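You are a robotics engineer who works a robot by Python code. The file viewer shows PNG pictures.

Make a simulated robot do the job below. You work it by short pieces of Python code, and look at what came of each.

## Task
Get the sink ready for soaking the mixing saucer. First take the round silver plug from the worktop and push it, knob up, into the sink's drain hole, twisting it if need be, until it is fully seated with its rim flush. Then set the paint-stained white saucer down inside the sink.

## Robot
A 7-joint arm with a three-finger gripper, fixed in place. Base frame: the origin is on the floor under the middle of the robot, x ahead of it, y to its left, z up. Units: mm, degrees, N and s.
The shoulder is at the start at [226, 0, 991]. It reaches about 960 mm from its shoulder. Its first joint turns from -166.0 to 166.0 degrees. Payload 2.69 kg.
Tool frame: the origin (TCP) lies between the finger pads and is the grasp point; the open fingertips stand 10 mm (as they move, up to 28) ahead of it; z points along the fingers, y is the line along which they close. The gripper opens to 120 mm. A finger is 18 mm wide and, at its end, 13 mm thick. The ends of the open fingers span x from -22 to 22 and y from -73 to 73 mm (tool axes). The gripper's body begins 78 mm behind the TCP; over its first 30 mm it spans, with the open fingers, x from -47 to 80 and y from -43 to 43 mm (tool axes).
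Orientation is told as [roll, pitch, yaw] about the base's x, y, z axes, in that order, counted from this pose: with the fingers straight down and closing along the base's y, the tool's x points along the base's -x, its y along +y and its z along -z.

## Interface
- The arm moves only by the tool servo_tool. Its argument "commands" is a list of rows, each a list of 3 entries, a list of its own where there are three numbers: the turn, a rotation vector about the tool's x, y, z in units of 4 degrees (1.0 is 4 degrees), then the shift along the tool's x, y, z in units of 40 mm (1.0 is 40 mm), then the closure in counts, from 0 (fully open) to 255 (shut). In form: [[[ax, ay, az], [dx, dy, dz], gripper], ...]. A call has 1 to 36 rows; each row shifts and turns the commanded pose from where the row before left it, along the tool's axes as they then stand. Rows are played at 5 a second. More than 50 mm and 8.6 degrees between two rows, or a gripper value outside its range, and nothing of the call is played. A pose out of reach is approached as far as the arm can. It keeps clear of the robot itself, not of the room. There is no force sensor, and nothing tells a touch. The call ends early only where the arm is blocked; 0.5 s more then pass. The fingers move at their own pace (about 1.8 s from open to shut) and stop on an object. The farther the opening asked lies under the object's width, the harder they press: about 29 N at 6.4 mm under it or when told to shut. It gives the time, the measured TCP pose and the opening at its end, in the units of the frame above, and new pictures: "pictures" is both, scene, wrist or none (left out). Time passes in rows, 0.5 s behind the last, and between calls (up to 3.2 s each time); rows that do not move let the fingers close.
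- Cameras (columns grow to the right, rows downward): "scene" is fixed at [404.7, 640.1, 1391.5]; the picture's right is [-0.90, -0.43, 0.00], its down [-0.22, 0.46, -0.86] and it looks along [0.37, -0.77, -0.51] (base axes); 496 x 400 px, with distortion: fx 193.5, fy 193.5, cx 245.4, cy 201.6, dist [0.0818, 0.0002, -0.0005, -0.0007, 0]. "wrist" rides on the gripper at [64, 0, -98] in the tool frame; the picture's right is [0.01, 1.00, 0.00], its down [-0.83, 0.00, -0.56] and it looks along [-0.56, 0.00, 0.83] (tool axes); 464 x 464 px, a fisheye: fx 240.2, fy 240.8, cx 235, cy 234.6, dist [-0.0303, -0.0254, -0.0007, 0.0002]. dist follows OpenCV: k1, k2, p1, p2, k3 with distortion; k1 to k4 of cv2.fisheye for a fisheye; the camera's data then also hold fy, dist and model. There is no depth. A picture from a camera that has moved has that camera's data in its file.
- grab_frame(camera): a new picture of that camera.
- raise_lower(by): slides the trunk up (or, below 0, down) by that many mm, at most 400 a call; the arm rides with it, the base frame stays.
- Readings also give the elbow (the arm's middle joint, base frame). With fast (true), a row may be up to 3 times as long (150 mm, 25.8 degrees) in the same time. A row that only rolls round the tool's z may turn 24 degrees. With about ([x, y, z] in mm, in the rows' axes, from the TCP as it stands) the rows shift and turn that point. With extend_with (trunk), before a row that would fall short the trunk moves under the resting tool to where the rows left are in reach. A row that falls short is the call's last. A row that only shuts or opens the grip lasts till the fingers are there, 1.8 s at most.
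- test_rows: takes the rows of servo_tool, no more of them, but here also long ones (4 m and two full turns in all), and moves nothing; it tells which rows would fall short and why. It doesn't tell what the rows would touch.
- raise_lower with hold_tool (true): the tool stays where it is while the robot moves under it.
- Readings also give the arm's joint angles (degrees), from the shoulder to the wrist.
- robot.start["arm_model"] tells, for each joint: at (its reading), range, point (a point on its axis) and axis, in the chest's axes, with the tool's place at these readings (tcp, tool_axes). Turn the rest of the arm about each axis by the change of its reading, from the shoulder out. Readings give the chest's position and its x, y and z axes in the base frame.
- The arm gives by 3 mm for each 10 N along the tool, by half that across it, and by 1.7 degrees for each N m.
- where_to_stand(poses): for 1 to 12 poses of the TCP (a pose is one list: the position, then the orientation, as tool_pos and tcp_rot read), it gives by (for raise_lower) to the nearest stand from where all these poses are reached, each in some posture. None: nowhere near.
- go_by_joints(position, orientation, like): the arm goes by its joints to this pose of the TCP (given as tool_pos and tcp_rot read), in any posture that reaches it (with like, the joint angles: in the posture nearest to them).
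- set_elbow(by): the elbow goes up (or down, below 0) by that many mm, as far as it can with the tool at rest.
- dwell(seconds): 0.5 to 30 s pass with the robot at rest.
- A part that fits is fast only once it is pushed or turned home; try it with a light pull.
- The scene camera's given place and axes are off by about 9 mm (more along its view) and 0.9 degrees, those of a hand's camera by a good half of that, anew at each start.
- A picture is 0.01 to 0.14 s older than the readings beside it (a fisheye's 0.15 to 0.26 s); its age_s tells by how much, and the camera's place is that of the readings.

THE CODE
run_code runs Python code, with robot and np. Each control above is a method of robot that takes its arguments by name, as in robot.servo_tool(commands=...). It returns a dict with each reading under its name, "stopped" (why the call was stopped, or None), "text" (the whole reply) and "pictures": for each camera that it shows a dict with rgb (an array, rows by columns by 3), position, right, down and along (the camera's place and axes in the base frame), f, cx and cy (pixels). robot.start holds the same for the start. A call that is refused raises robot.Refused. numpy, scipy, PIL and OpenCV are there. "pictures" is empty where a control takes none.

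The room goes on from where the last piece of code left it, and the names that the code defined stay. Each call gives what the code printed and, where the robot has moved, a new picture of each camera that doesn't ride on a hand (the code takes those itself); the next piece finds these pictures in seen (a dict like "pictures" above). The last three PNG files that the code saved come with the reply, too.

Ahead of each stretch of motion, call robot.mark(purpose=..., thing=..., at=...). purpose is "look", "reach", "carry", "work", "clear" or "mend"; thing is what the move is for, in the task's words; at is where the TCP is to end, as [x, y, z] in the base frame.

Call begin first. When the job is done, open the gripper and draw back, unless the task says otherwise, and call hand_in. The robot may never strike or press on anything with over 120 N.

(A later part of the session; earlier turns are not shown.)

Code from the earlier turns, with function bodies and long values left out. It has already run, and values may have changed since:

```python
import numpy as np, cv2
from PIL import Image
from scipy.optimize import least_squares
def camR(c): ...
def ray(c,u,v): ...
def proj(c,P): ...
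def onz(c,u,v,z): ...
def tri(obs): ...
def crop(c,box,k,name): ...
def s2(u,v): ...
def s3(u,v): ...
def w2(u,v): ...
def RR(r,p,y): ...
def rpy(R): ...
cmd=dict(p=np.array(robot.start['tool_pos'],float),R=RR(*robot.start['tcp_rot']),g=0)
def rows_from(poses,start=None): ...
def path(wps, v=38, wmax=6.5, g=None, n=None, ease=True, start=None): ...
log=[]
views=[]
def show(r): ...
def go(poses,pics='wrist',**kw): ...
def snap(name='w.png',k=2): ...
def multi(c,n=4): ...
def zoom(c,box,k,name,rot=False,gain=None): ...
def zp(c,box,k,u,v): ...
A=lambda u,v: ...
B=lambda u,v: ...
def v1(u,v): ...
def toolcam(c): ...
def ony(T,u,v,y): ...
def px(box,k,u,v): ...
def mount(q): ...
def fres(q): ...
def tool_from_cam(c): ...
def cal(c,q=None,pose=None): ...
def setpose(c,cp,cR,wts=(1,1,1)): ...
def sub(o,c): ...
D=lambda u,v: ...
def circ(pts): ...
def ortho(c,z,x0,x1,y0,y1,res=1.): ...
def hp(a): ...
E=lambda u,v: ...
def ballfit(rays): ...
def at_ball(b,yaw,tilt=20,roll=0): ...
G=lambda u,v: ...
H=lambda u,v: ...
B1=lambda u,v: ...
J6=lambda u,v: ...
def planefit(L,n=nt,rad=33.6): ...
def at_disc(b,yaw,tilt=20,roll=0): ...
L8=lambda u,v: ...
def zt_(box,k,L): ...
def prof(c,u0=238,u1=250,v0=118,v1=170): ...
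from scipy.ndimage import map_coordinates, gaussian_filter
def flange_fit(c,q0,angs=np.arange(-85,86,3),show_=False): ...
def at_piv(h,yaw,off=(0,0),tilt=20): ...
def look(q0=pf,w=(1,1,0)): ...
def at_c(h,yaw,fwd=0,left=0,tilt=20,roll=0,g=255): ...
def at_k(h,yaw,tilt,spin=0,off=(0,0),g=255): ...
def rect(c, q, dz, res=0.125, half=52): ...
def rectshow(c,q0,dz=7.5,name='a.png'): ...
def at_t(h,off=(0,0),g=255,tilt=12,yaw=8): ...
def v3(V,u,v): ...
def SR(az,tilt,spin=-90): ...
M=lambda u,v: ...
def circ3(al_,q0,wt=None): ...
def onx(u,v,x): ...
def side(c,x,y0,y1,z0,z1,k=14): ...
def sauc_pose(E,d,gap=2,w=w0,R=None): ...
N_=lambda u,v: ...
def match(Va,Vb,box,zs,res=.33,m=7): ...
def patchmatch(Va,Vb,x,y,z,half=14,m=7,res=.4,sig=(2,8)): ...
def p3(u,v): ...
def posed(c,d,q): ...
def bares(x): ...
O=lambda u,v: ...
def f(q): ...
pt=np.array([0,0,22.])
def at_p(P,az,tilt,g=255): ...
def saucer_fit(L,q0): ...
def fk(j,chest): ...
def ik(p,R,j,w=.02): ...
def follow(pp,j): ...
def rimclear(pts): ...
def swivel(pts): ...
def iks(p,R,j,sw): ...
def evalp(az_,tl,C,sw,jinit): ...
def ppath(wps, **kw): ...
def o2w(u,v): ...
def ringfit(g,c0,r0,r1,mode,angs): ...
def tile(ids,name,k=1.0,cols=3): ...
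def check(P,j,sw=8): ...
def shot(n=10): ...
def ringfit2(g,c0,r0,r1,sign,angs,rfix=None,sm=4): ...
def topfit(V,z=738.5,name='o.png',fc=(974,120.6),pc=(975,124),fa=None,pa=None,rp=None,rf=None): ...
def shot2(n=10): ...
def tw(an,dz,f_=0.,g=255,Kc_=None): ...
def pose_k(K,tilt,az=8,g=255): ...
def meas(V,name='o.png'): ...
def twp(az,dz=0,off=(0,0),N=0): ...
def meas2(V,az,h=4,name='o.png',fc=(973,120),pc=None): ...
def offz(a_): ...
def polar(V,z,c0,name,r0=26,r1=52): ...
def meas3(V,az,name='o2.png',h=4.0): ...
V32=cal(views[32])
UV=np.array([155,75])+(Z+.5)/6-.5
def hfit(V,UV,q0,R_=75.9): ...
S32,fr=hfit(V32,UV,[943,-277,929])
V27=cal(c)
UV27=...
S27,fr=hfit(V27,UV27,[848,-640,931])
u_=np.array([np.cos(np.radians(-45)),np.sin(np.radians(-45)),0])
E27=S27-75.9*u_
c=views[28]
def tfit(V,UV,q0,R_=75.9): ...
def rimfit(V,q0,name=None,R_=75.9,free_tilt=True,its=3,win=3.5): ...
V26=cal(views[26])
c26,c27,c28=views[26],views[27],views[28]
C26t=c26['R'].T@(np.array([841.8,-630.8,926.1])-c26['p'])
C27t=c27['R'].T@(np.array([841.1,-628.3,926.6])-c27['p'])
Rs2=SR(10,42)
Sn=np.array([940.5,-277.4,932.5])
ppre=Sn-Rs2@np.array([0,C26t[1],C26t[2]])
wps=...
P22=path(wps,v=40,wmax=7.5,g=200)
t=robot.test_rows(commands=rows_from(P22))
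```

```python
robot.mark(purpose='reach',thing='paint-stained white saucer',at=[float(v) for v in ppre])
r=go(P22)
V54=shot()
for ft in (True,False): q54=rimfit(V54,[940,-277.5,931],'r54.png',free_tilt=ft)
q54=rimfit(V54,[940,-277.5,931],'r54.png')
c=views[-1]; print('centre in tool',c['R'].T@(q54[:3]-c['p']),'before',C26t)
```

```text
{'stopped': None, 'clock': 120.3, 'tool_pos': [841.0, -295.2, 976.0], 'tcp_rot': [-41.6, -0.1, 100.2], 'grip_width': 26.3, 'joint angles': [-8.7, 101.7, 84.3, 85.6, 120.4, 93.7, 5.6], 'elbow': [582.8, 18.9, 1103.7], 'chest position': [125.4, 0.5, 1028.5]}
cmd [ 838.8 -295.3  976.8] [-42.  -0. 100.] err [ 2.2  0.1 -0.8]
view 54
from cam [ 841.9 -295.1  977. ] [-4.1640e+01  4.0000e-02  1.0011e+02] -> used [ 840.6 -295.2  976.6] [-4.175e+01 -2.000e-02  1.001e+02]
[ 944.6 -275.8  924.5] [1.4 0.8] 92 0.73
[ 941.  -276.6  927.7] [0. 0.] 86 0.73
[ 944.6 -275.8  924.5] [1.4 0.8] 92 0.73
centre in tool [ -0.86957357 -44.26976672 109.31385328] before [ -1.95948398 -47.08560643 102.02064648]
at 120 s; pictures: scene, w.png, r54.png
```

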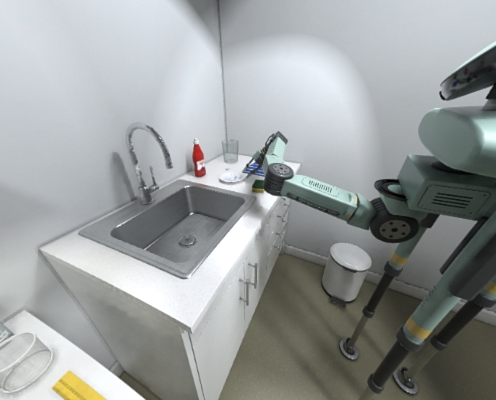

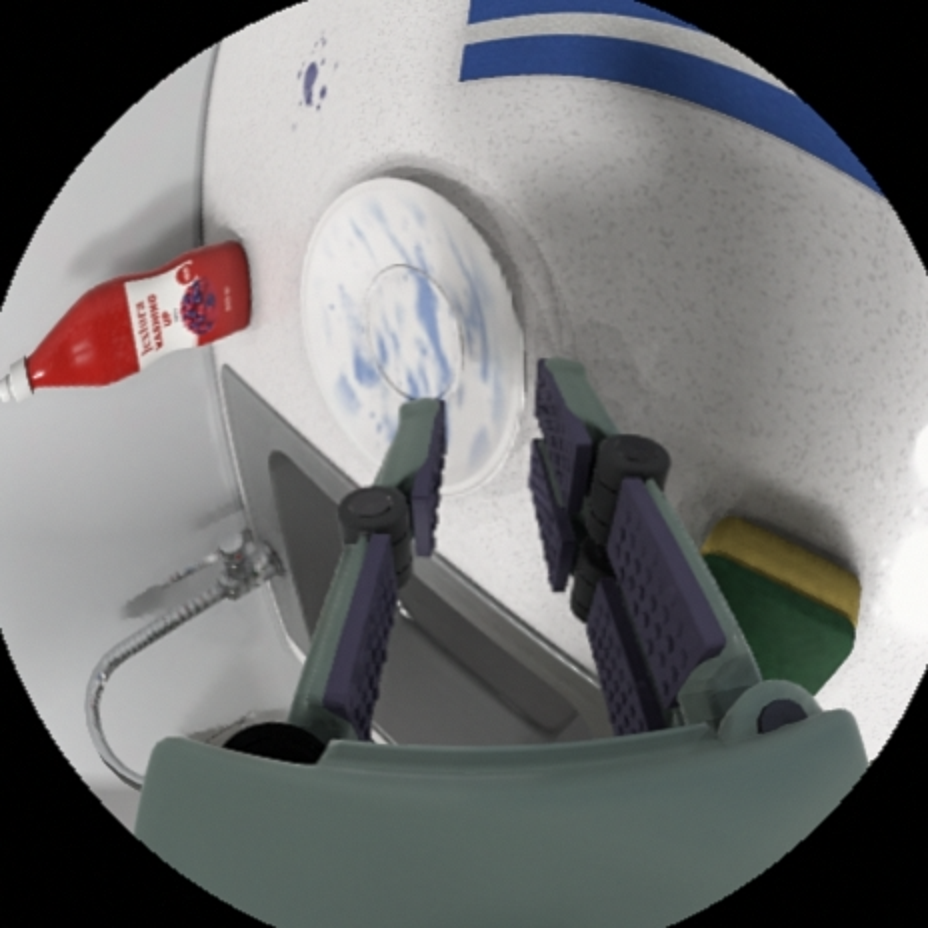

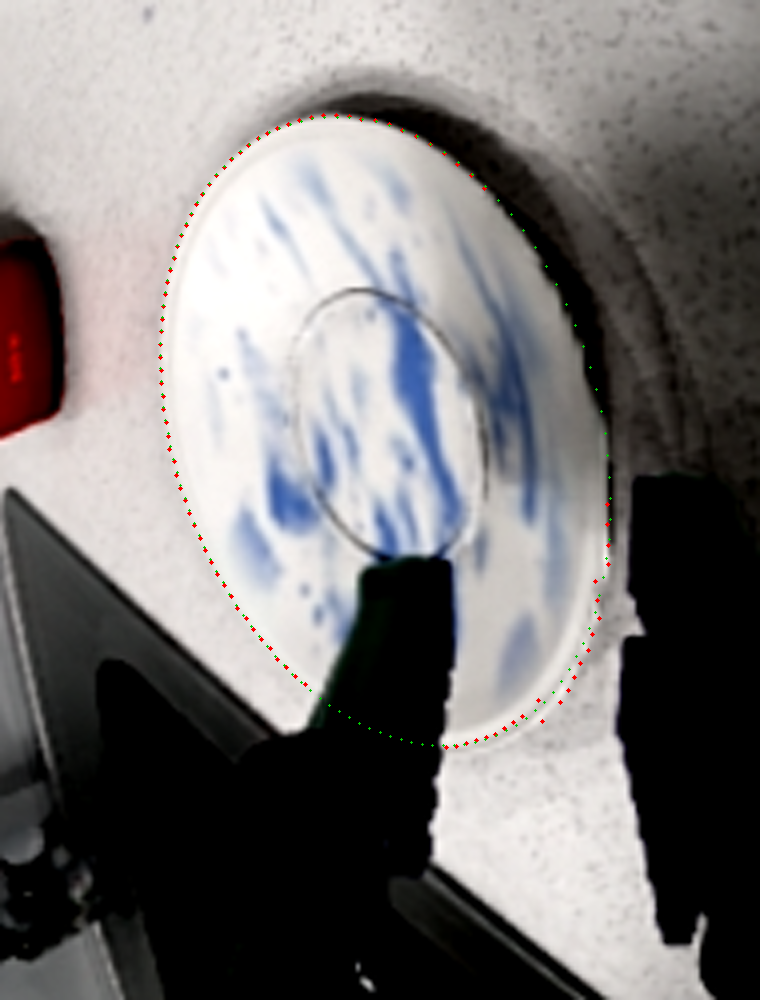

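```python
pgs=np.array([863.7,-289.9,945.8])
P23=path([(pgs-14*Rs2[:,2]+2*Rs2[:,1],Rs2),(pgs,Rs2)],v=10,wmax=3,g=200)
robot.mark(purpose='reach',thing='paint-stained white saucer',at=[float(v) for v in pgs])
r=go(P23)
V55=shot()
q55=rimfit(V55,[944,-276,925],'r55.png'); c=views[-1]; print('centre in tool',c['R'].T@(q55[:3]-c['p']),'before',C27t)
a_=views[27].get('avg',views[27]['rgb']).astype(np.float32); b_=c['avg'].astype(np.float32)
mix=np.dstack([a_.mean(2),b_.mean(2),b_.mean(2)])
zoom(dict(rgb=mix),(120,75,330,320),4,'z.png')
```

```text
{'stopped': None, 'clock': 122.1, 'tool_pos': [863.2, -289.4, 945.7], 'tcp_rot': [-41.6, -0.1, 100.2], 'grip_width': 25.8, 'joint angles': [-8.7, 99.3, 86.8, 82.9, 122.5, 89.9, 6.7], 'elbow': [583.1, 19.1, 1088.0], 'chest position': [125.2, 0.5, 1028.6]}
cmd [ 863.7 -289.9  945.8] [-42.  -0. 100.] err [-0.5  0.5 -0.1]
view 55
from cam [ 865.7 -291.8  947.8] [-4.1730e+01 -4.0000e-02  1.0005e+02] -> used [ 864.2 -290.4  946.4] [-4.1780e+01 -5.0000e-02  1.0008e+02]
[ 945.4 -276.7  925.6] [1.1 1. ] 82 0.63
centre in tool [  0.74423775 -47.55857072  70.36662882] before [ -3.31748563 -45.59580538  69.77423068]
at 122 s; pictures: scene, w.png, r55.png, z.png
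```

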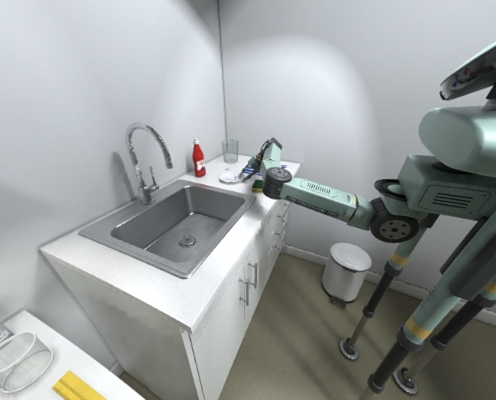

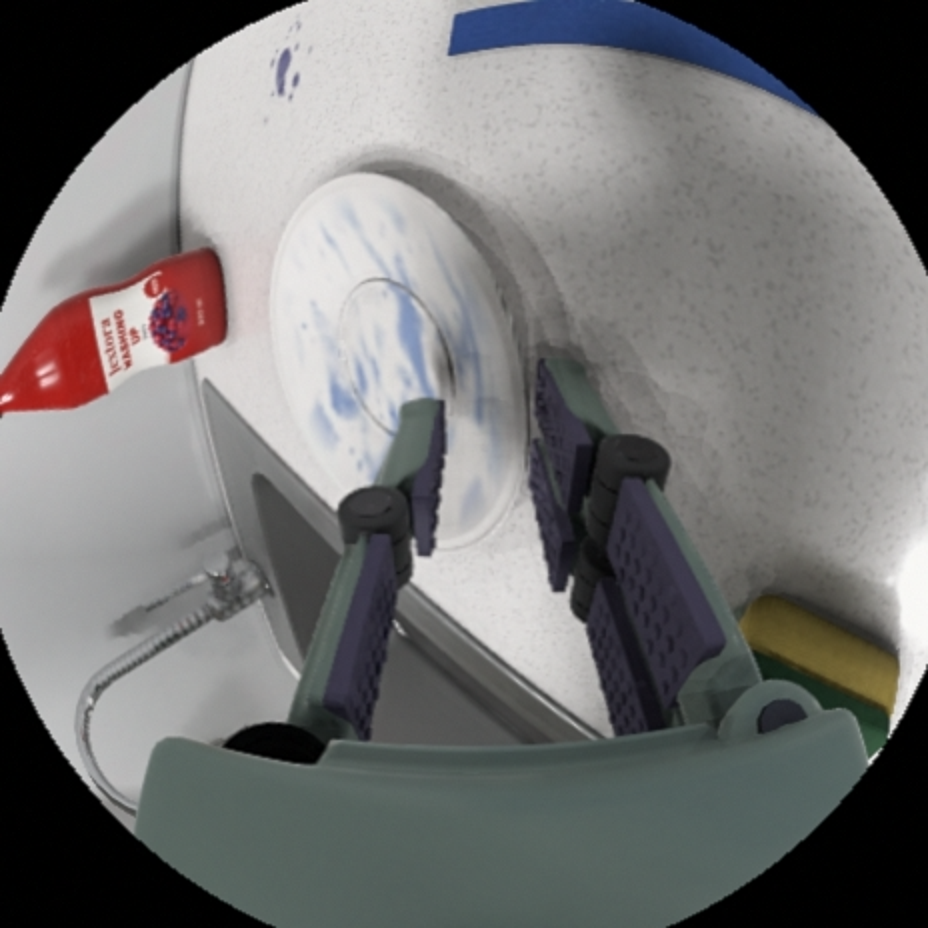

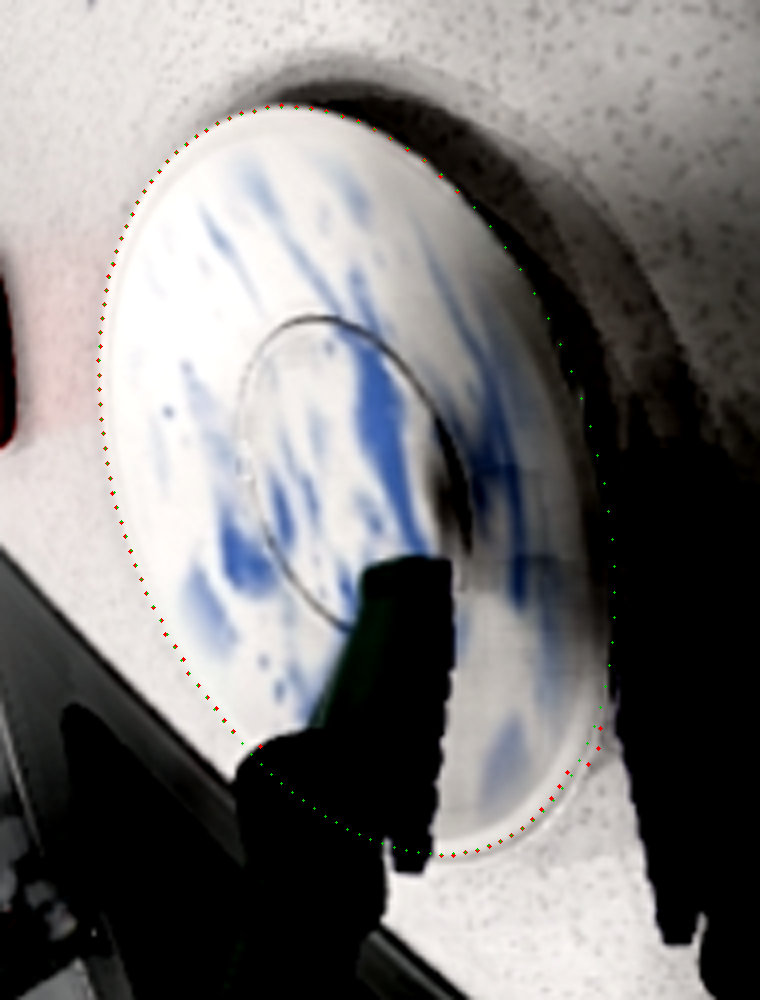

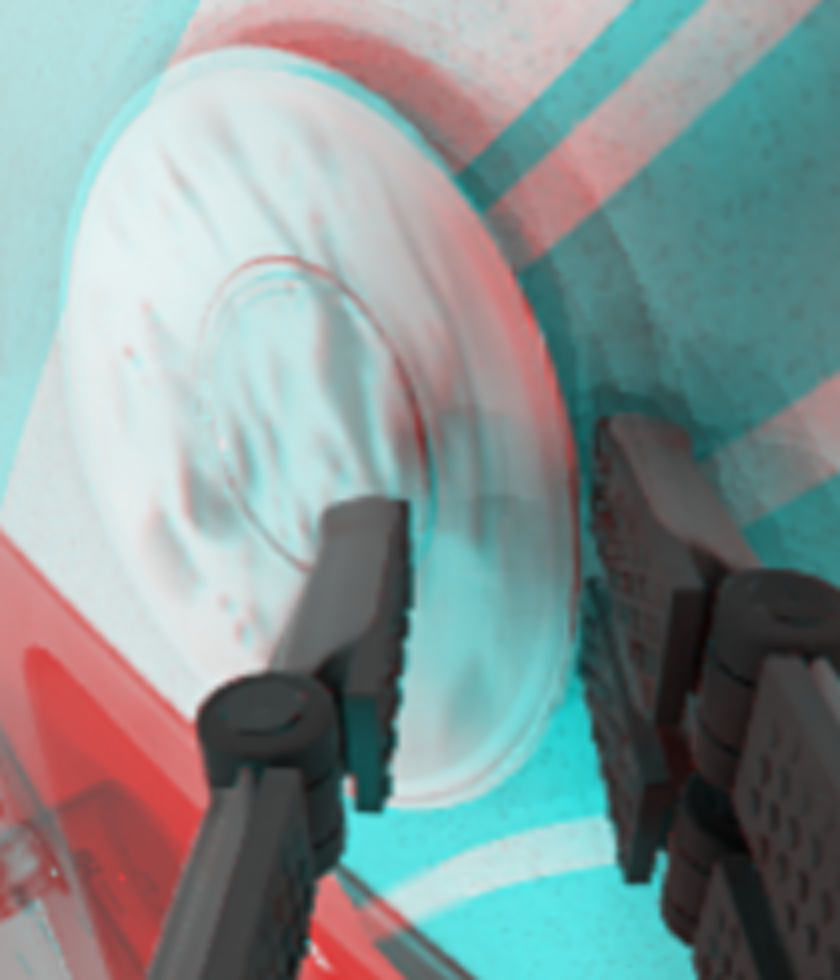

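```python
u10=np.array([np.cos(np.radians(10)),np.sin(np.radians(10)),0])
pgs2=cmd['p']+3.2*u10+[0,0,-.2]
robot.mark(purpose='reach',thing='paint-stained white saucer',at=[float(v) for v in pgs2])
r=go([(pgs2,Rs2,200),(pgs2,Rs2,255)])
V56=shot()
a_=views[28].get('avg',views[28]['rgb']).astype(np.float32); b_=views[-1]['avg'].astype(np.float32)
zoom(dict(rgb=np.dstack([a_.mean(2),b_.mean(2),b_.mean(2)])),(120,75,330,320),4,'z.png')
```

```text
{'stopped': None, 'clock': 123.2, 'tool_pos': [867.1, -289.2, 947.8], 'tcp_rot': [-43.1, -0.1, 100.1], 'grip_width': 7.9, 'joint angles': [-8.7, 99.5, 87.3, 83.0, 123.8, 89.4, 6.3], 'elbow': [583.1, 19.1, 1088.0], 'chest position': [125.1, 0.6, 1028.6]}
cmd [ 866.9 -289.3  945.6] [-42.  -0. 100.] err [0.2 0.1 2.2]
view 56
from cam [ 868.4 -290.1  947.5] [-43.09  -0.26 100.07] -> used [ 867.5 -289.5  947. ] [-42.73  -0.12 100.06]
at 123 s; pictures: scene, w.png, z.png
```

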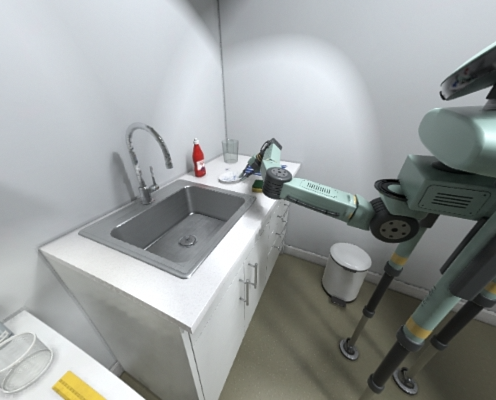

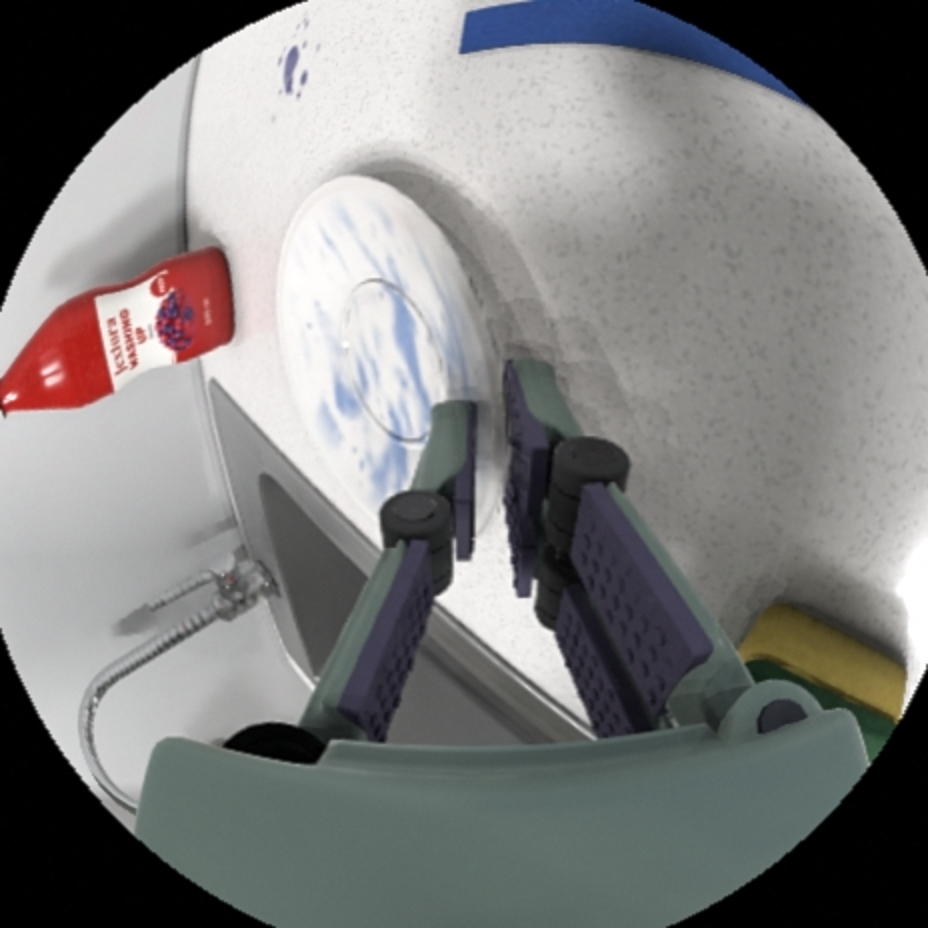

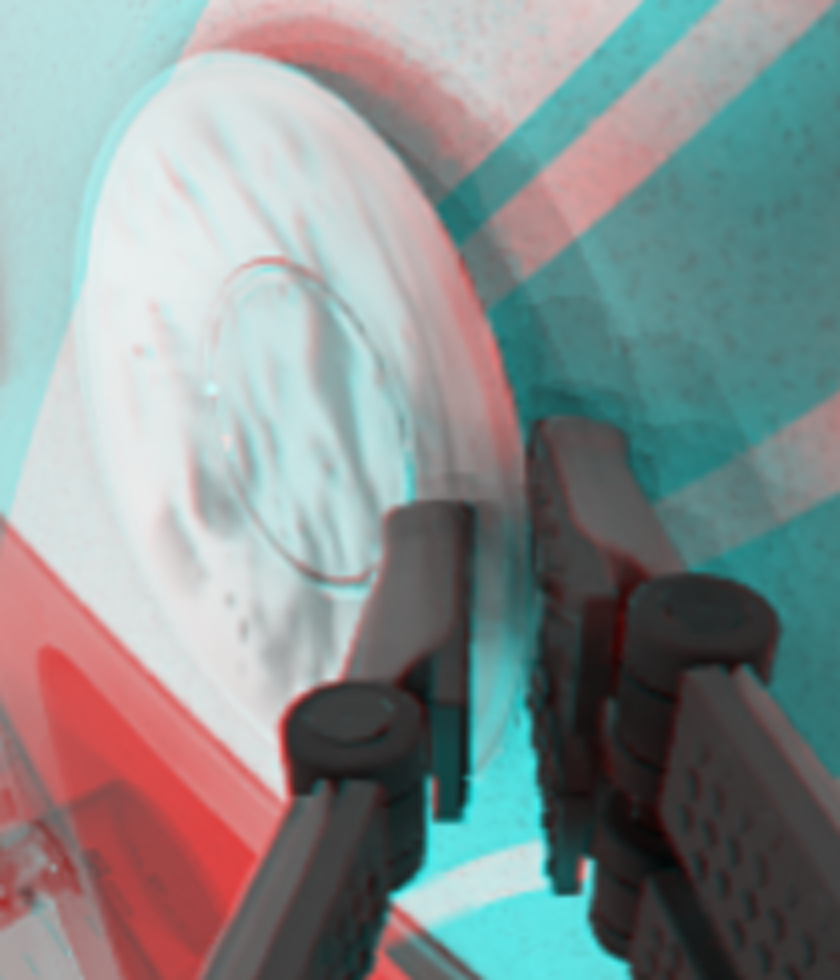

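```python
Pp0=cmd['p']+cmd['R']@pt; print(Pp0)
lift=[at_p(Pp0+[0,0,h_],10,t_) for h_,t_ in zip((4,12,24,38,53,66,72),(43,45,48,51.5,55,58,60))]
ch=np.array(log[-1]['chest position']); j=np.array(log[-1]['joint angles'])
print('swivel now',swivel(fk(j,ch)[2]))
Pf=np.array([927.,173.,760.]); azf=73; tf=48
for sw in (0,10,20,30,40,50):
    p_,R_,_=at_p(Pf,azf,tf); jj=iks(p_,R_,np.array([-20,100,90,60,100,90,-20.]),sw); pts=fk(jj,ch)[2]
    print(sw,jj.round(0),'elbow',pts[3].round(0),'wrist',pts[5].round(0),'rim',round(rimclear(pts)), np.linalg.norm(fk(jj,ch)[0]-p_).round(2))
for l in log:
    if abs(l['tool_pos'][1]-142)<3 and abs(l['tool_pos'][2]-927)<3: print(l['joint angles'],l['elbow'],l['chest position'],swivel(fk(np.array(l['joint angles']),np.array(l['chest position']))[2]))
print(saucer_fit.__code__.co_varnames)
```

```text
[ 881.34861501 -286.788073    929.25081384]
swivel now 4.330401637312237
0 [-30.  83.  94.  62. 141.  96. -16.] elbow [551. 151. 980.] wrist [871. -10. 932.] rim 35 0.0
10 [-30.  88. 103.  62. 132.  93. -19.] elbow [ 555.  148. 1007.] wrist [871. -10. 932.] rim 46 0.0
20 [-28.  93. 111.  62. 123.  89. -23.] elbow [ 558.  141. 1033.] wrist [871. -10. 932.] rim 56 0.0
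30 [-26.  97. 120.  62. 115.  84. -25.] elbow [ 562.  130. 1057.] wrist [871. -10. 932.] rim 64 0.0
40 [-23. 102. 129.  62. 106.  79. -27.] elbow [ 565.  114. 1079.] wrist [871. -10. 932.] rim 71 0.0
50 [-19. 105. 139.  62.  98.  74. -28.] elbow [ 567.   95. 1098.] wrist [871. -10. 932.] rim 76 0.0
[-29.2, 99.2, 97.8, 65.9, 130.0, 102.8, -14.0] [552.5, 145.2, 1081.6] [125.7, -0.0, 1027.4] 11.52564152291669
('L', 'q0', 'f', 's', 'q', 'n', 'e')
at 123 s; pictures: none, as the robot has not moved
```

```python
t=robot.test_rows(commands=rows_from(lift)); print(t['text'])
robot.mark(purpose='carry',thing='paint-stained white saucer',at=[float(v) for v in lift[-1][0]])
r=go(lift)
V57=shot()
a_=views[29].get('avg',views[29]['rgb']).astype(np.float32); b_=views[-1]['avg'].astype(np.float32)
zoom(dict(rgb=np.dstack([a_.mean(2),b_.mean(2),b_.mean(2)])),(120,75,330,320),4,'z.png')
```

```text
every row is in reach
{'stopped': None, 'clock': 125.0, 'tool_pos': [862.1, -290.8, 1011.3], 'tcp_rot': [-59.7, 0.1, 100.1], 'grip_width': 2.2, 'joint angles': [-9.9, 104.5, 89.4, 91.4, 135.2, 91.6, -0.7], 'elbow': [574.8, 23.7, 1122.1], 'chest position': [126.3, 0.6, 1029.3]}
cmd [ 862.6 -290.1 1012.3] [-60.  -0. 100.] err [-0.5 -0.7 -1. ]
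view 57
from cam [ 861.2 -290.9 1011. ] [-5.9800e+01 -5.0000e-02  1.0017e+02] -> used [ 862.  -290.6 1011.5] [-5.9830e+01  2.0000e-02  1.0009e+02]
at 125 s; pictures: scene, w.png, z.png
```

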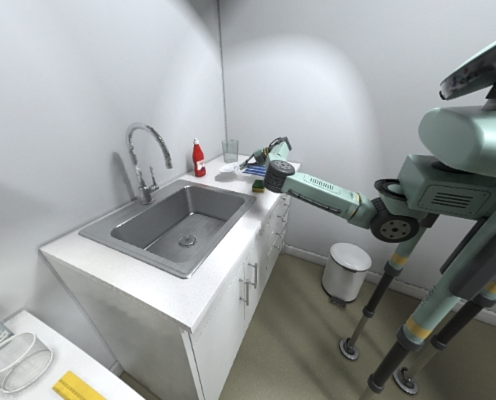

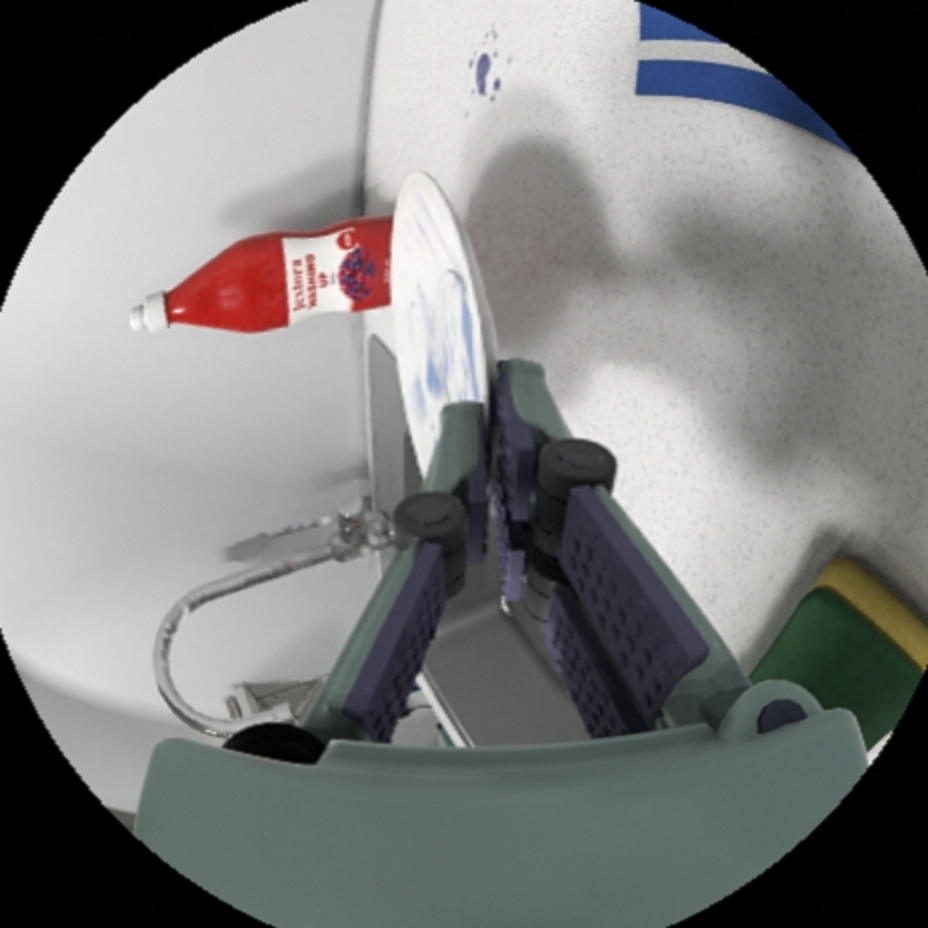

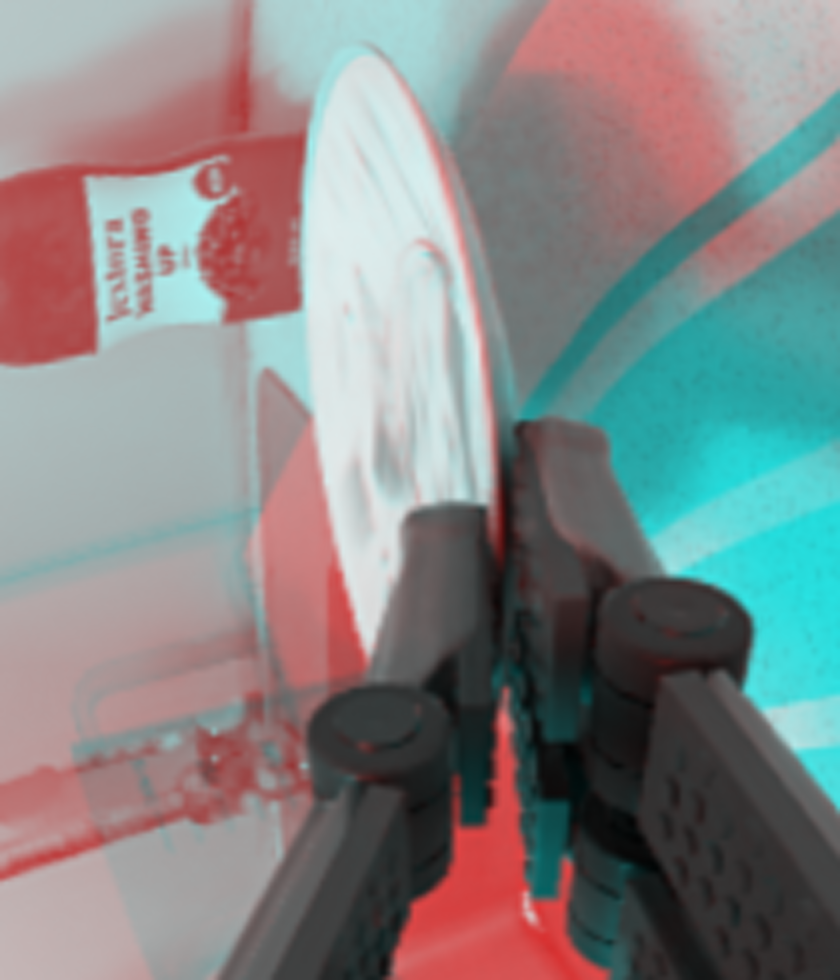

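```python
P24=ppath([((888,-90,1012),22,59),((913,100,990),59,57),((924,163,915),73,54)],v=36,wmax=6,g=255)
print(len(P24)); check(P24,np.array(log[-1]['joint angles']),8)
t=robot.test_rows(commands=rows_from(P24)); print(t['text'])
robot.mark(purpose='carry',thing='paint-stained white saucer',at=[float(v) for v in P24[-1][0]])
r=go(P24)
V58=shot()
j=np.array(r['joint angles']); ch=np.array(r['chest position']); print('swivel',swivel(fk(j,ch)[2]))
for sw in (20,30,35,40):
    jj=iks(cmd['p'],cmd['R'],j,sw); print(sw,jj.round(0),fk(jj,ch)[2][3].round(0))
```

```text
17
[ 863. -278. 1014.] j [-11. 103.  88.  92. 137.  93.   0.] rim 205 tap 385 lowest [ 864. -255.  968.]
[ 863. -251. 1016.] j [-15. 104.  87.  95. 136.  94.   0.] rim 208 tap 359 lowest [ 864. -229.  970.]
[ 864. -217. 1019.] j [-19. 104.  86.  97. 135.  94.  -0.] rim 212 tap 324 lowest [ 864. -194.  973.]
[ 866. -183. 1021.] j [-23. 104.  85.  99. 135.  94.  -0.] rim 215 tap 291 lowest [ 864. -161.  975.]
[ 867. -150. 1023.] j [-27. 104.  85. 101. 134.  94.  -0.] rim 218 tap 259 lowest [ 865. -128.  976.]
[ 869. -118. 1023.] j [-30. 104.  85. 102. 134.  94.  -0.] rim 220 tap 229 lowest [866. -96. 977.]
[ 871.  -88. 1023.] j [-33. 104.  84. 103. 134.  95.  -1.] rim 222 tap 201 lowest [867. -66. 977.]
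[ 875.  -58. 1023.] j [-34. 104.  85. 101. 133.  98.  -2.] rim 221 tap 175 lowest [868. -37. 976.]
[ 880.  -29. 1021.] j [-34. 104.  85.  98. 133. 100.  -3.] rim 220 tap 153 lowest [871.  -8. 974.]
[ 885.    0. 1018.] j [-35. 104.  86.  95. 133. 102.  -5.] rim 217 tap 135 lowest [874.  19. 972.]
[ 891.   28. 1014.] j [-35. 104.  87.  92. 133. 103.  -6.] rim 214 tap 123 lowest [877.  46. 968.]
[ 897.   54. 1009.] j [-34. 103.  88.  87. 134. 105.  -7.] rim 210 tap 109 lowest [882.  71. 963.]
[ 902.   79. 1003.] j [-33. 103.  89.  83. 134. 106.  -8.] rim 204 tap 106 lowest [886.  94. 957.]
[908. 102. 991.] j [-33. 102.  91.  78. 133. 106.  -9.] rim 197 tap 106 lowest [889. 115. 945.]
[913. 124. 964.] j [-32. 100.  93.  73. 133. 106. -11.] rim 180 tap 98 lowest [893. 134. 918.]
[917. 139. 939.] j [-31.  98.  94.  69. 134. 105. -12.] rim 165 tap 108 lowest [897. 147. 893.]
[919. 146. 928.] j [-30.  97.  95.  67. 134. 105. -13.] rim 156 tap 110 lowest [898. 153. 882.]
every row is in reach
{'stopped': None, 'clock': 128.9, 'tool_pos': [919.9, 146.5, 926.8], 'tcp_rot': [-53.9, 0.1, 162.8], 'grip_width': 2.2, 'joint angles': [-29.9, 98.9, 97.6, 66.7, 130.7, 103.1, -14.1], 'elbow': [551.6, 148.5, 1079.1], 'chest position': [126.3, 0.7, 1029.4]}
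cmd [918.8 146.  927.9] [-54.   0. 163.] err [ 1.1  0.5 -1.1]
view 58
from cam [920.4 145.  928.7] [-5.397e+01  4.000e-02  1.629e+02] -> used [919.7 145.8 927.8] [-5.396e+01  5.000e-02  1.629e+02]
swivel 11.219660208693199
20 [-29. 104. 105.  67. 123.  99. -17.] [ 551.  142. 1106.]
30 [-27. 109. 114.  67. 114.  95. -20.] [ 548.  129. 1133.]
35 [-26. 111. 119.  67. 110.  92. -21.] [ 547.  121. 1145.]
40 [-24. 114. 123.  67. 106.  89. -22.] [ 546.  112. 1157.]
at 129 s; pictures: scene, w.png
```

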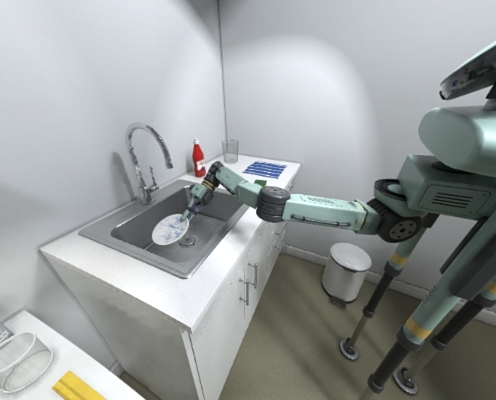

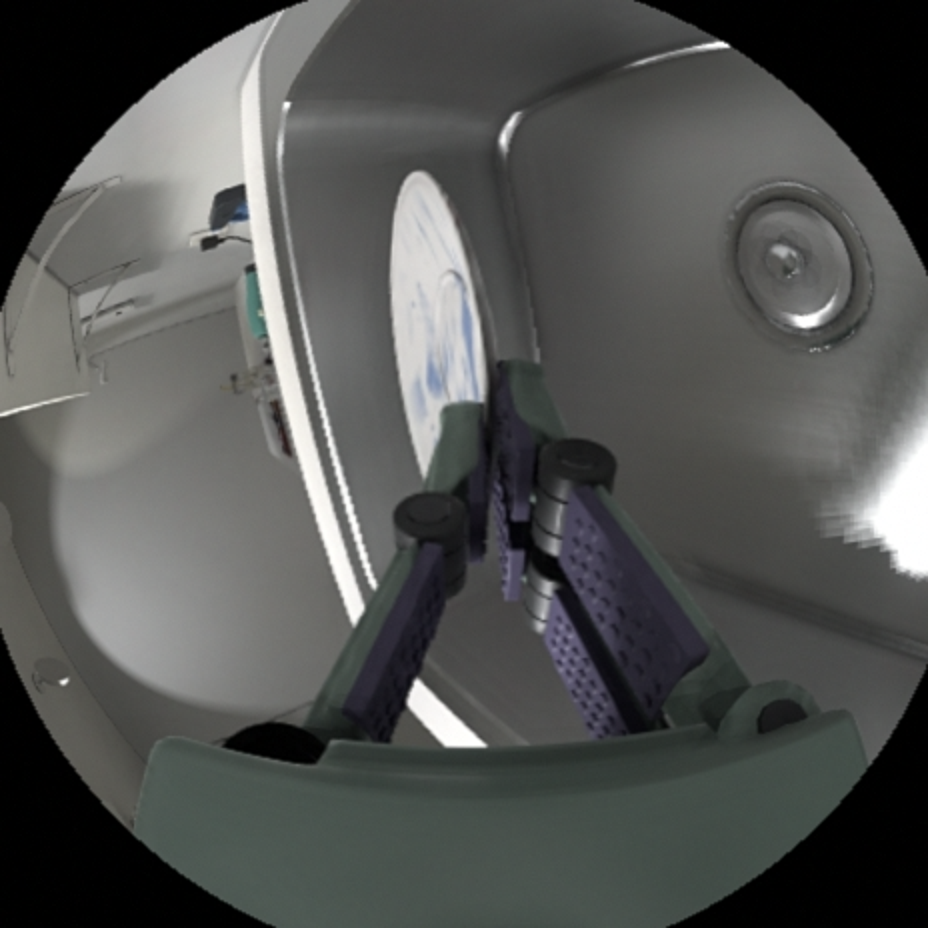

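```python
F,Pl=topfit(V58,fc=(973,121),pc=(973,122),fa=np.arange(-170,80,2),pa=np.arange(-180,180,2))
g=ortho(V58,742.5,915,1035,60,180,.125).mean(2)
Pp=ringfit2(g,Pl[0][:2],32,36,-1,np.arange(-180,180,2)); print(Pp[:3],'true offset',(Pp[0]-F[0])[:2])
o=ortho(V58,740,800,1150,40,400,.4); im=np.clip((o-30)*2,0,255).astype(np.uint8).copy()
for xx in range(800,1151,50): cv2.putText(im,str(xx),(2,int((1150-xx)/.4)+4),0,.4,(255,0,0)); cv2.line(im,(35,int((1150-xx)/.4)),(50,int((1150-xx)/.4)),(255,0,0))
for yy in range(50,401,50): cv2.putText(im,str(yy),(int((400-yy)/.4)-12,26),0,.4,(255,0,0)); cv2.line(im,(int((400-yy)/.4),0),(int((400-yy)/.4),14),(255,0,0))
cv2.circle(im,(int((400-240)/.4),int((1150-947)/.4)),int(76/.4),(0,255,0),1)
Image.fromarray(im).save('o2.png')
robot.mark(purpose='carry',thing='paint-stained white saucer',at=[float(v) for v in cmd['p']])
r=robot.set_elbow(by=68); show(r); log.append(r)
j=np.array(r['joint angles']); ch=np.array(r['chest position']); print('swivel',swivel(fk(j,ch)[2]))
```

```text
flange (array([972.09, 121.78,  46.17]), 125, np.float64(0.63)) plug (array([972.28, 123.92,  34.02]), 180, np.float64(0.28)) off [0.19 2.14]
(array([972.14, 122.81,  33.48]), 180, np.float64(0.36)) true offset [0.05 1.03]
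{'stopped': None, 'clock': 130.0, 'tool_pos': [920.0, 146.3, 926.7], 'tcp_rot': [-53.9, 0.1, 162.8], 'grip_width': 2.2, 'joint angles': [-25.4, 112.0, 119.7, 66.8, 108.7, 91.2, -20.8], 'elbow': [546.6, 118.1, 1147.3], 'chest position': [125.6, 0.7, 1029.1]}
swivel 36.21387027239462
at 130 s; pictures: scene, o.png, o2.png
```

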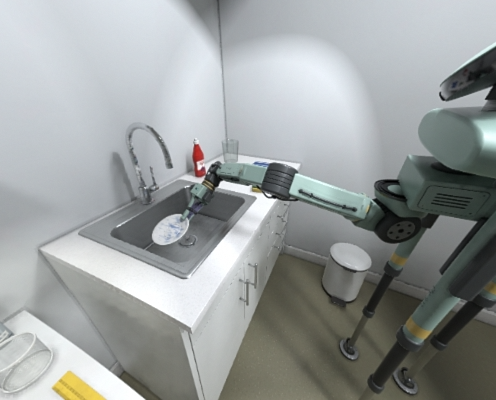

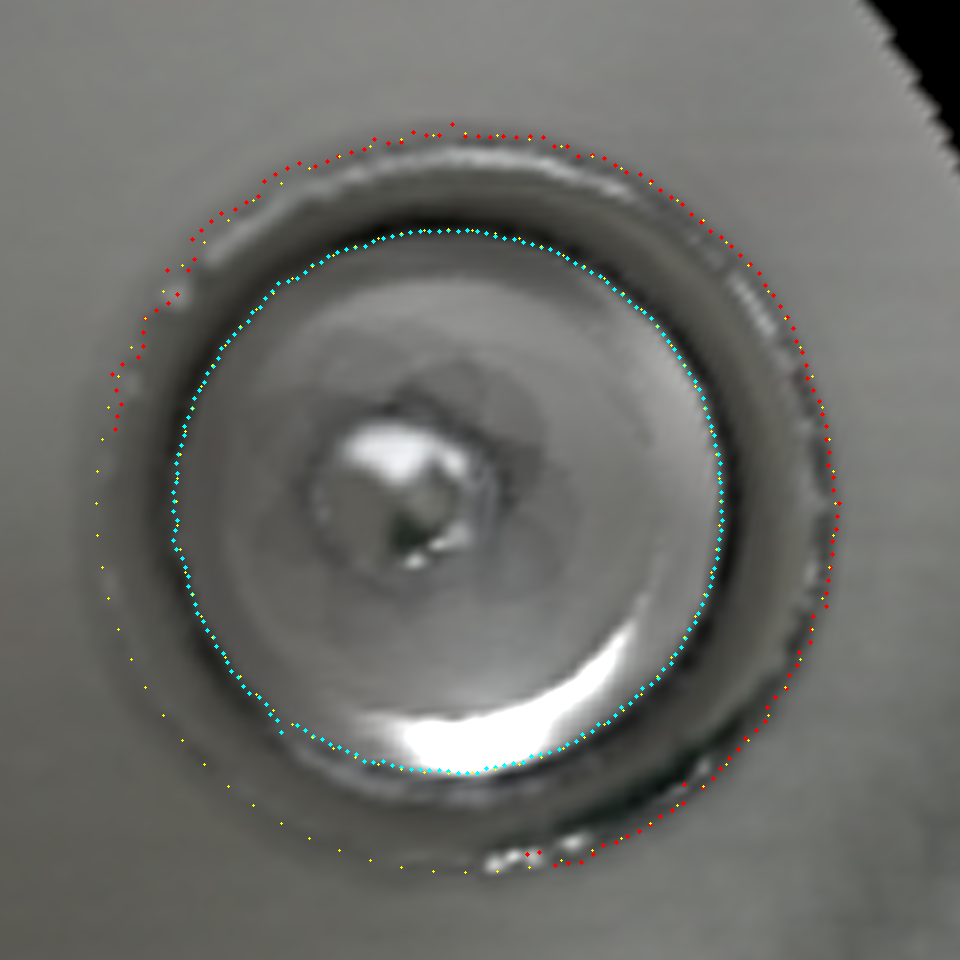

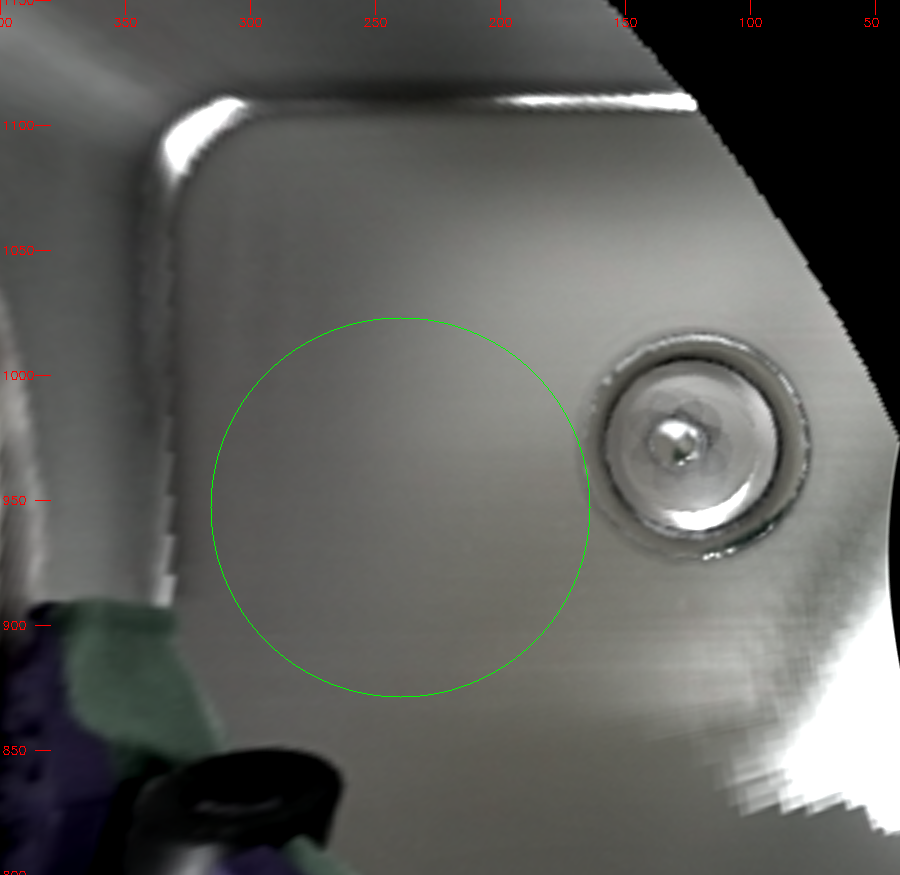

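```python
Pf=np.array([921.,176.,760.5]); azf=73; tf=51; uf=np.array([np.cos(np.radians(azf)),np.sin(np.radians(azf)),0])
def fin(b,h,t_=tf): return (Pf-b*uf+[0,0,h],azf,t_)
P25=ppath([fin(12,90,52.5),fin(11.5,44)],v=24,wmax=4,g=255)
rest=[at_p(*fin(b,h)) for b,h in ((10,31),(7.5,21),(4.5,12),(2,5),(0,0))]
check(P25+rest,j,33)
t=robot.test_rows(commands=rows_from(P25+rest)); print(t['text'])
robot.mark(purpose='carry',thing='paint-stained white saucer',at=[float(v) for v in rest[-1][0]])
r=go(P25)
V59=shot()
j=np.array(r['joint angles']); ch=np.array(r['chest position']); pts=fk(j,ch)[2]; sw=swivel(pts); print('swivel',sw,'rim',rimclear(pts))
check(rest,j,sw)
s8=multi('scene',6); zoom(dict(rgb=s8),(120,130,330,290),5,'s.png')
```

```text
[918. 146. 921.] j [-26. 110. 117.  67. 112.  93. -21.] rim 163 tap 114 lowest [897. 153. 874.]
[915. 147. 905.] j [-27. 109. 118.  68. 112.  92. -22.] rim 151 tap 124 lowest [894. 154. 858.]
[913. 147. 884.] j [-27. 108. 118.  69. 112.  91. -24.] rim 136 tap 139 lowest [892. 154. 837.]
[912. 148. 863.] j [-27. 106. 119.  69. 113.  90. -25.] rim 122 tap 156 lowest [891. 154. 816.]
[912. 148. 842.] j [-27. 105. 120.  69. 113.  89. -26.] rim 108 tap 173 lowest [891. 154. 795.]
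[913. 149. 826.] j [-26. 103. 121.  68. 113.  88. -27.] rim 96 tap 183 lowest [891. 154. 779.]
[913. 149. 818.] j [-26. 103. 121.  68. 113.  87. -27.] rim 91 tap 184 lowest [891. 154. 772.]
[913. 150. 805.] j [-26. 102. 122.  67. 114.  87. -28.] rim 81 tap 185 lowest [892. 155. 759.]
[914. 152. 795.] j [-26. 101. 122.  66. 114.  86. -28.] rim 73 tap 185 lowest [892. 157. 749.]
[915. 155. 786.] j [-26. 100. 123.  66. 115.  85. -28.] rim 66 tap 186 lowest [893. 160. 740.]
[915. 158. 779.] j [-26.  99. 123.  65. 115.  85. -28.] rim 61 tap 187 lowest [894. 163. 733.]
[916. 160. 774.] j [-26.  99. 123.  65. 115.  84. -28.] rim 57 tap 187 lowest [895. 165. 728.]
every row is in reach
{'stopped': None, 'clock': 131.8, 'tool_pos': [912.0, 148.1, 816.5], 'tcp_rot': [-50.9, 0.2, 162.9], 'grip_width': 2.2, 'joint angles': [-26.7, 102.1, 119.8, 67.9, 114.3, 88.0, -26.9], 'elbow': [555.7, 133.8, 1083.4], 'chest position': [125.4, 0.6, 1029.6]}
cmd [912.6 148.7 818.3] [-51.   0. 163.] err [-0.6 -0.6 -1.8]
view 59
from cam [913.1 147.4 817.7] [-5.0960e+01  5.0000e-02  1.6293e+02] -> used [912.6 148.1 817.5] [-5.0950e+01  8.0000e-02  1.6294e+02]
swivel 31.51093914677374 rim 90.78257884358389
[913. 150. 805.] j [-26. 101. 120.  67. 115.  87. -27.] rim 80 tap 185 lowest [892. 155. 759.]
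[914. 152. 795.] j [-26. 100. 121.  66. 115.  87. -28.] rim 72 tap 185 lowest [892. 157. 749.]
[915. 155. 786.] j [-26.  99. 121.  66. 116.  86. -28.] rim 65 tap 186 lowest [893. 160. 740.]
[915. 158. 779.] j [-26.  98. 122.  65. 116.  86. -28.] rim 60 tap 187 lowest [894. 163. 733.]
[916. 160. 774.] j [-26.  98. 122.  65. 117.  85. -28.] rim 56 tap 187 lowest [895. 165. 728.]
at 132 s; pictures: scene, w.png, s.png
```

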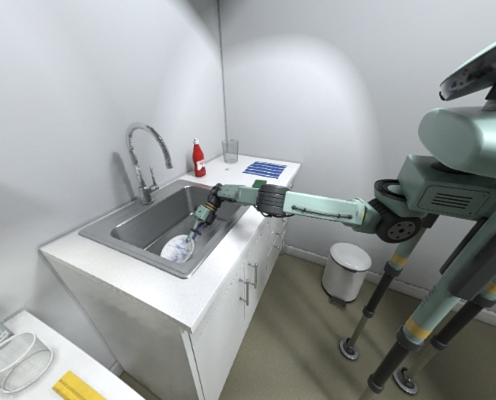

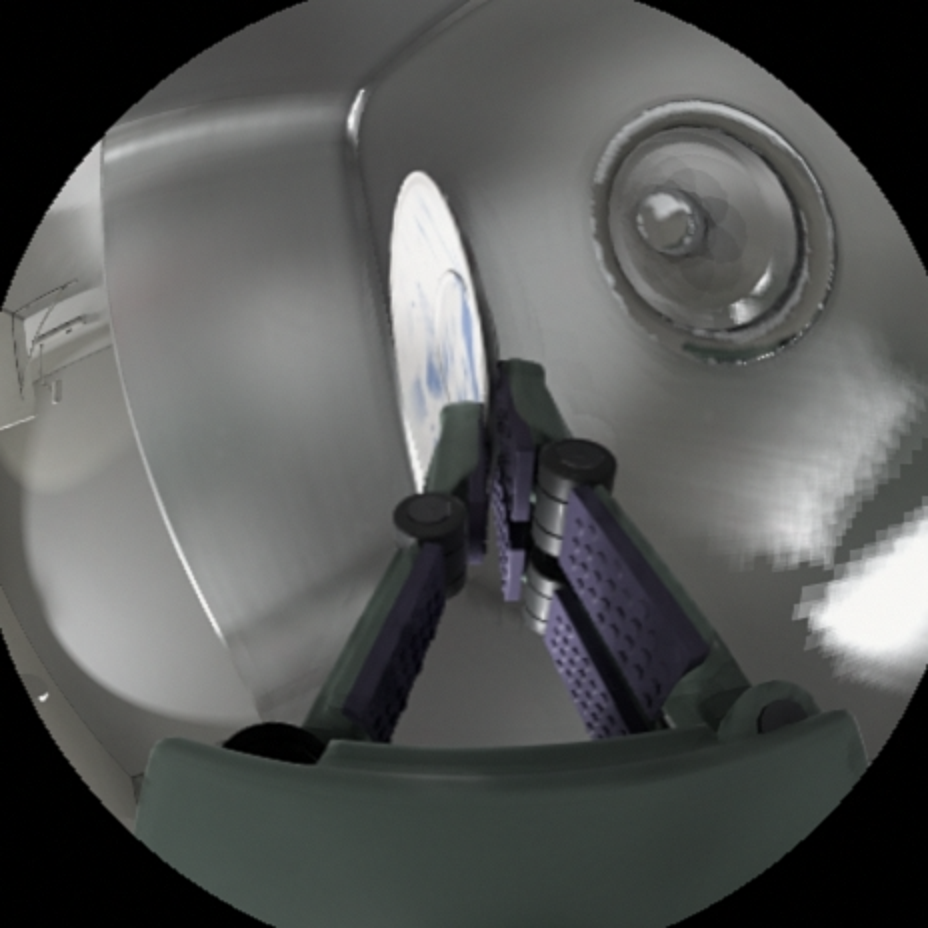

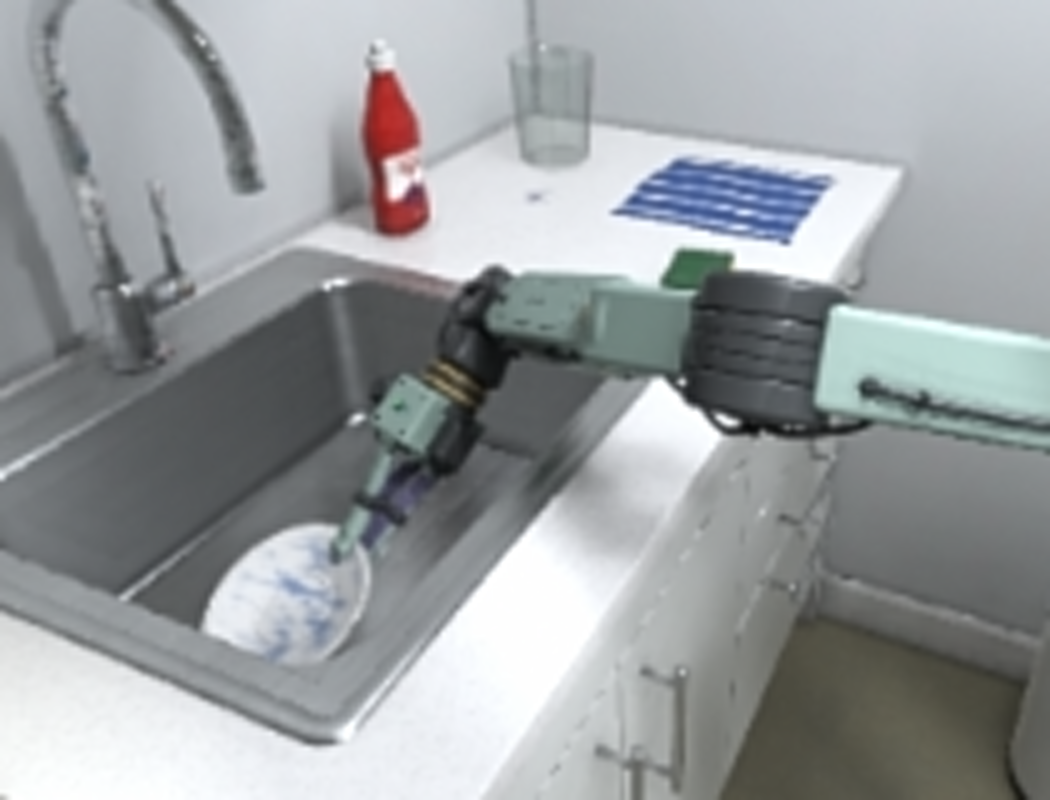

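```python
F,Pl=topfit(V59,fc=(973,121),pc=(973,122.5),fa=np.arange(-180,180,2),pa=np.arange(-180,180,2))
cz=V59['position']; print(cz); sc_=46.0/F[0][2]; zf=cz[2]-(cz[2]-738.5)*sc_; Fc=cz[:2]+(F[0][:2]-cz[:2])*sc_; print('flange z',zf,Fc)
for h in (2,3,4,5):
    g=ortho(V59,zf+h,915,1035,60,180,.125).mean(2)
    Pp=ringfit2(g,Fc,32,36,-1,np.arange(-180,180,2)); print(h,Pp[:3],'offset',(Pp[0][:2]-Fc).round(2))
zoom(views[59],(285,40,430,192),7,'z.png',gain=(30,190))
```

```text
flange (array([973.88, 120.67,  45.37]), 172, np.float64(0.75)) plug (array([973.65, 124.17,  34.71]), 180, np.float64(0.4)) off [-0.23  3.5 ]
[958.06612506  58.88705614 884.28791633]
flange z 736.4756141219702 [974.09958874 121.52790731]
2 (array([973.65, 124.19,  34.72]), 180, np.float64(0.39)) offset [-0.45  2.66]
3 (array([973.53, 123.75,  34.5 ]), 180, np.float64(0.28)) offset [-0.57  2.22]
4 (array([973.39, 123.31,  34.28]), 180, np.float64(0.33)) offset [-0.71  1.78]
5 (array([973.26, 122.85,  34.05]), 180, np.float64(0.38)) offset [-0.84  1.32]
at 132 s; pictures: o.png, z.png
```

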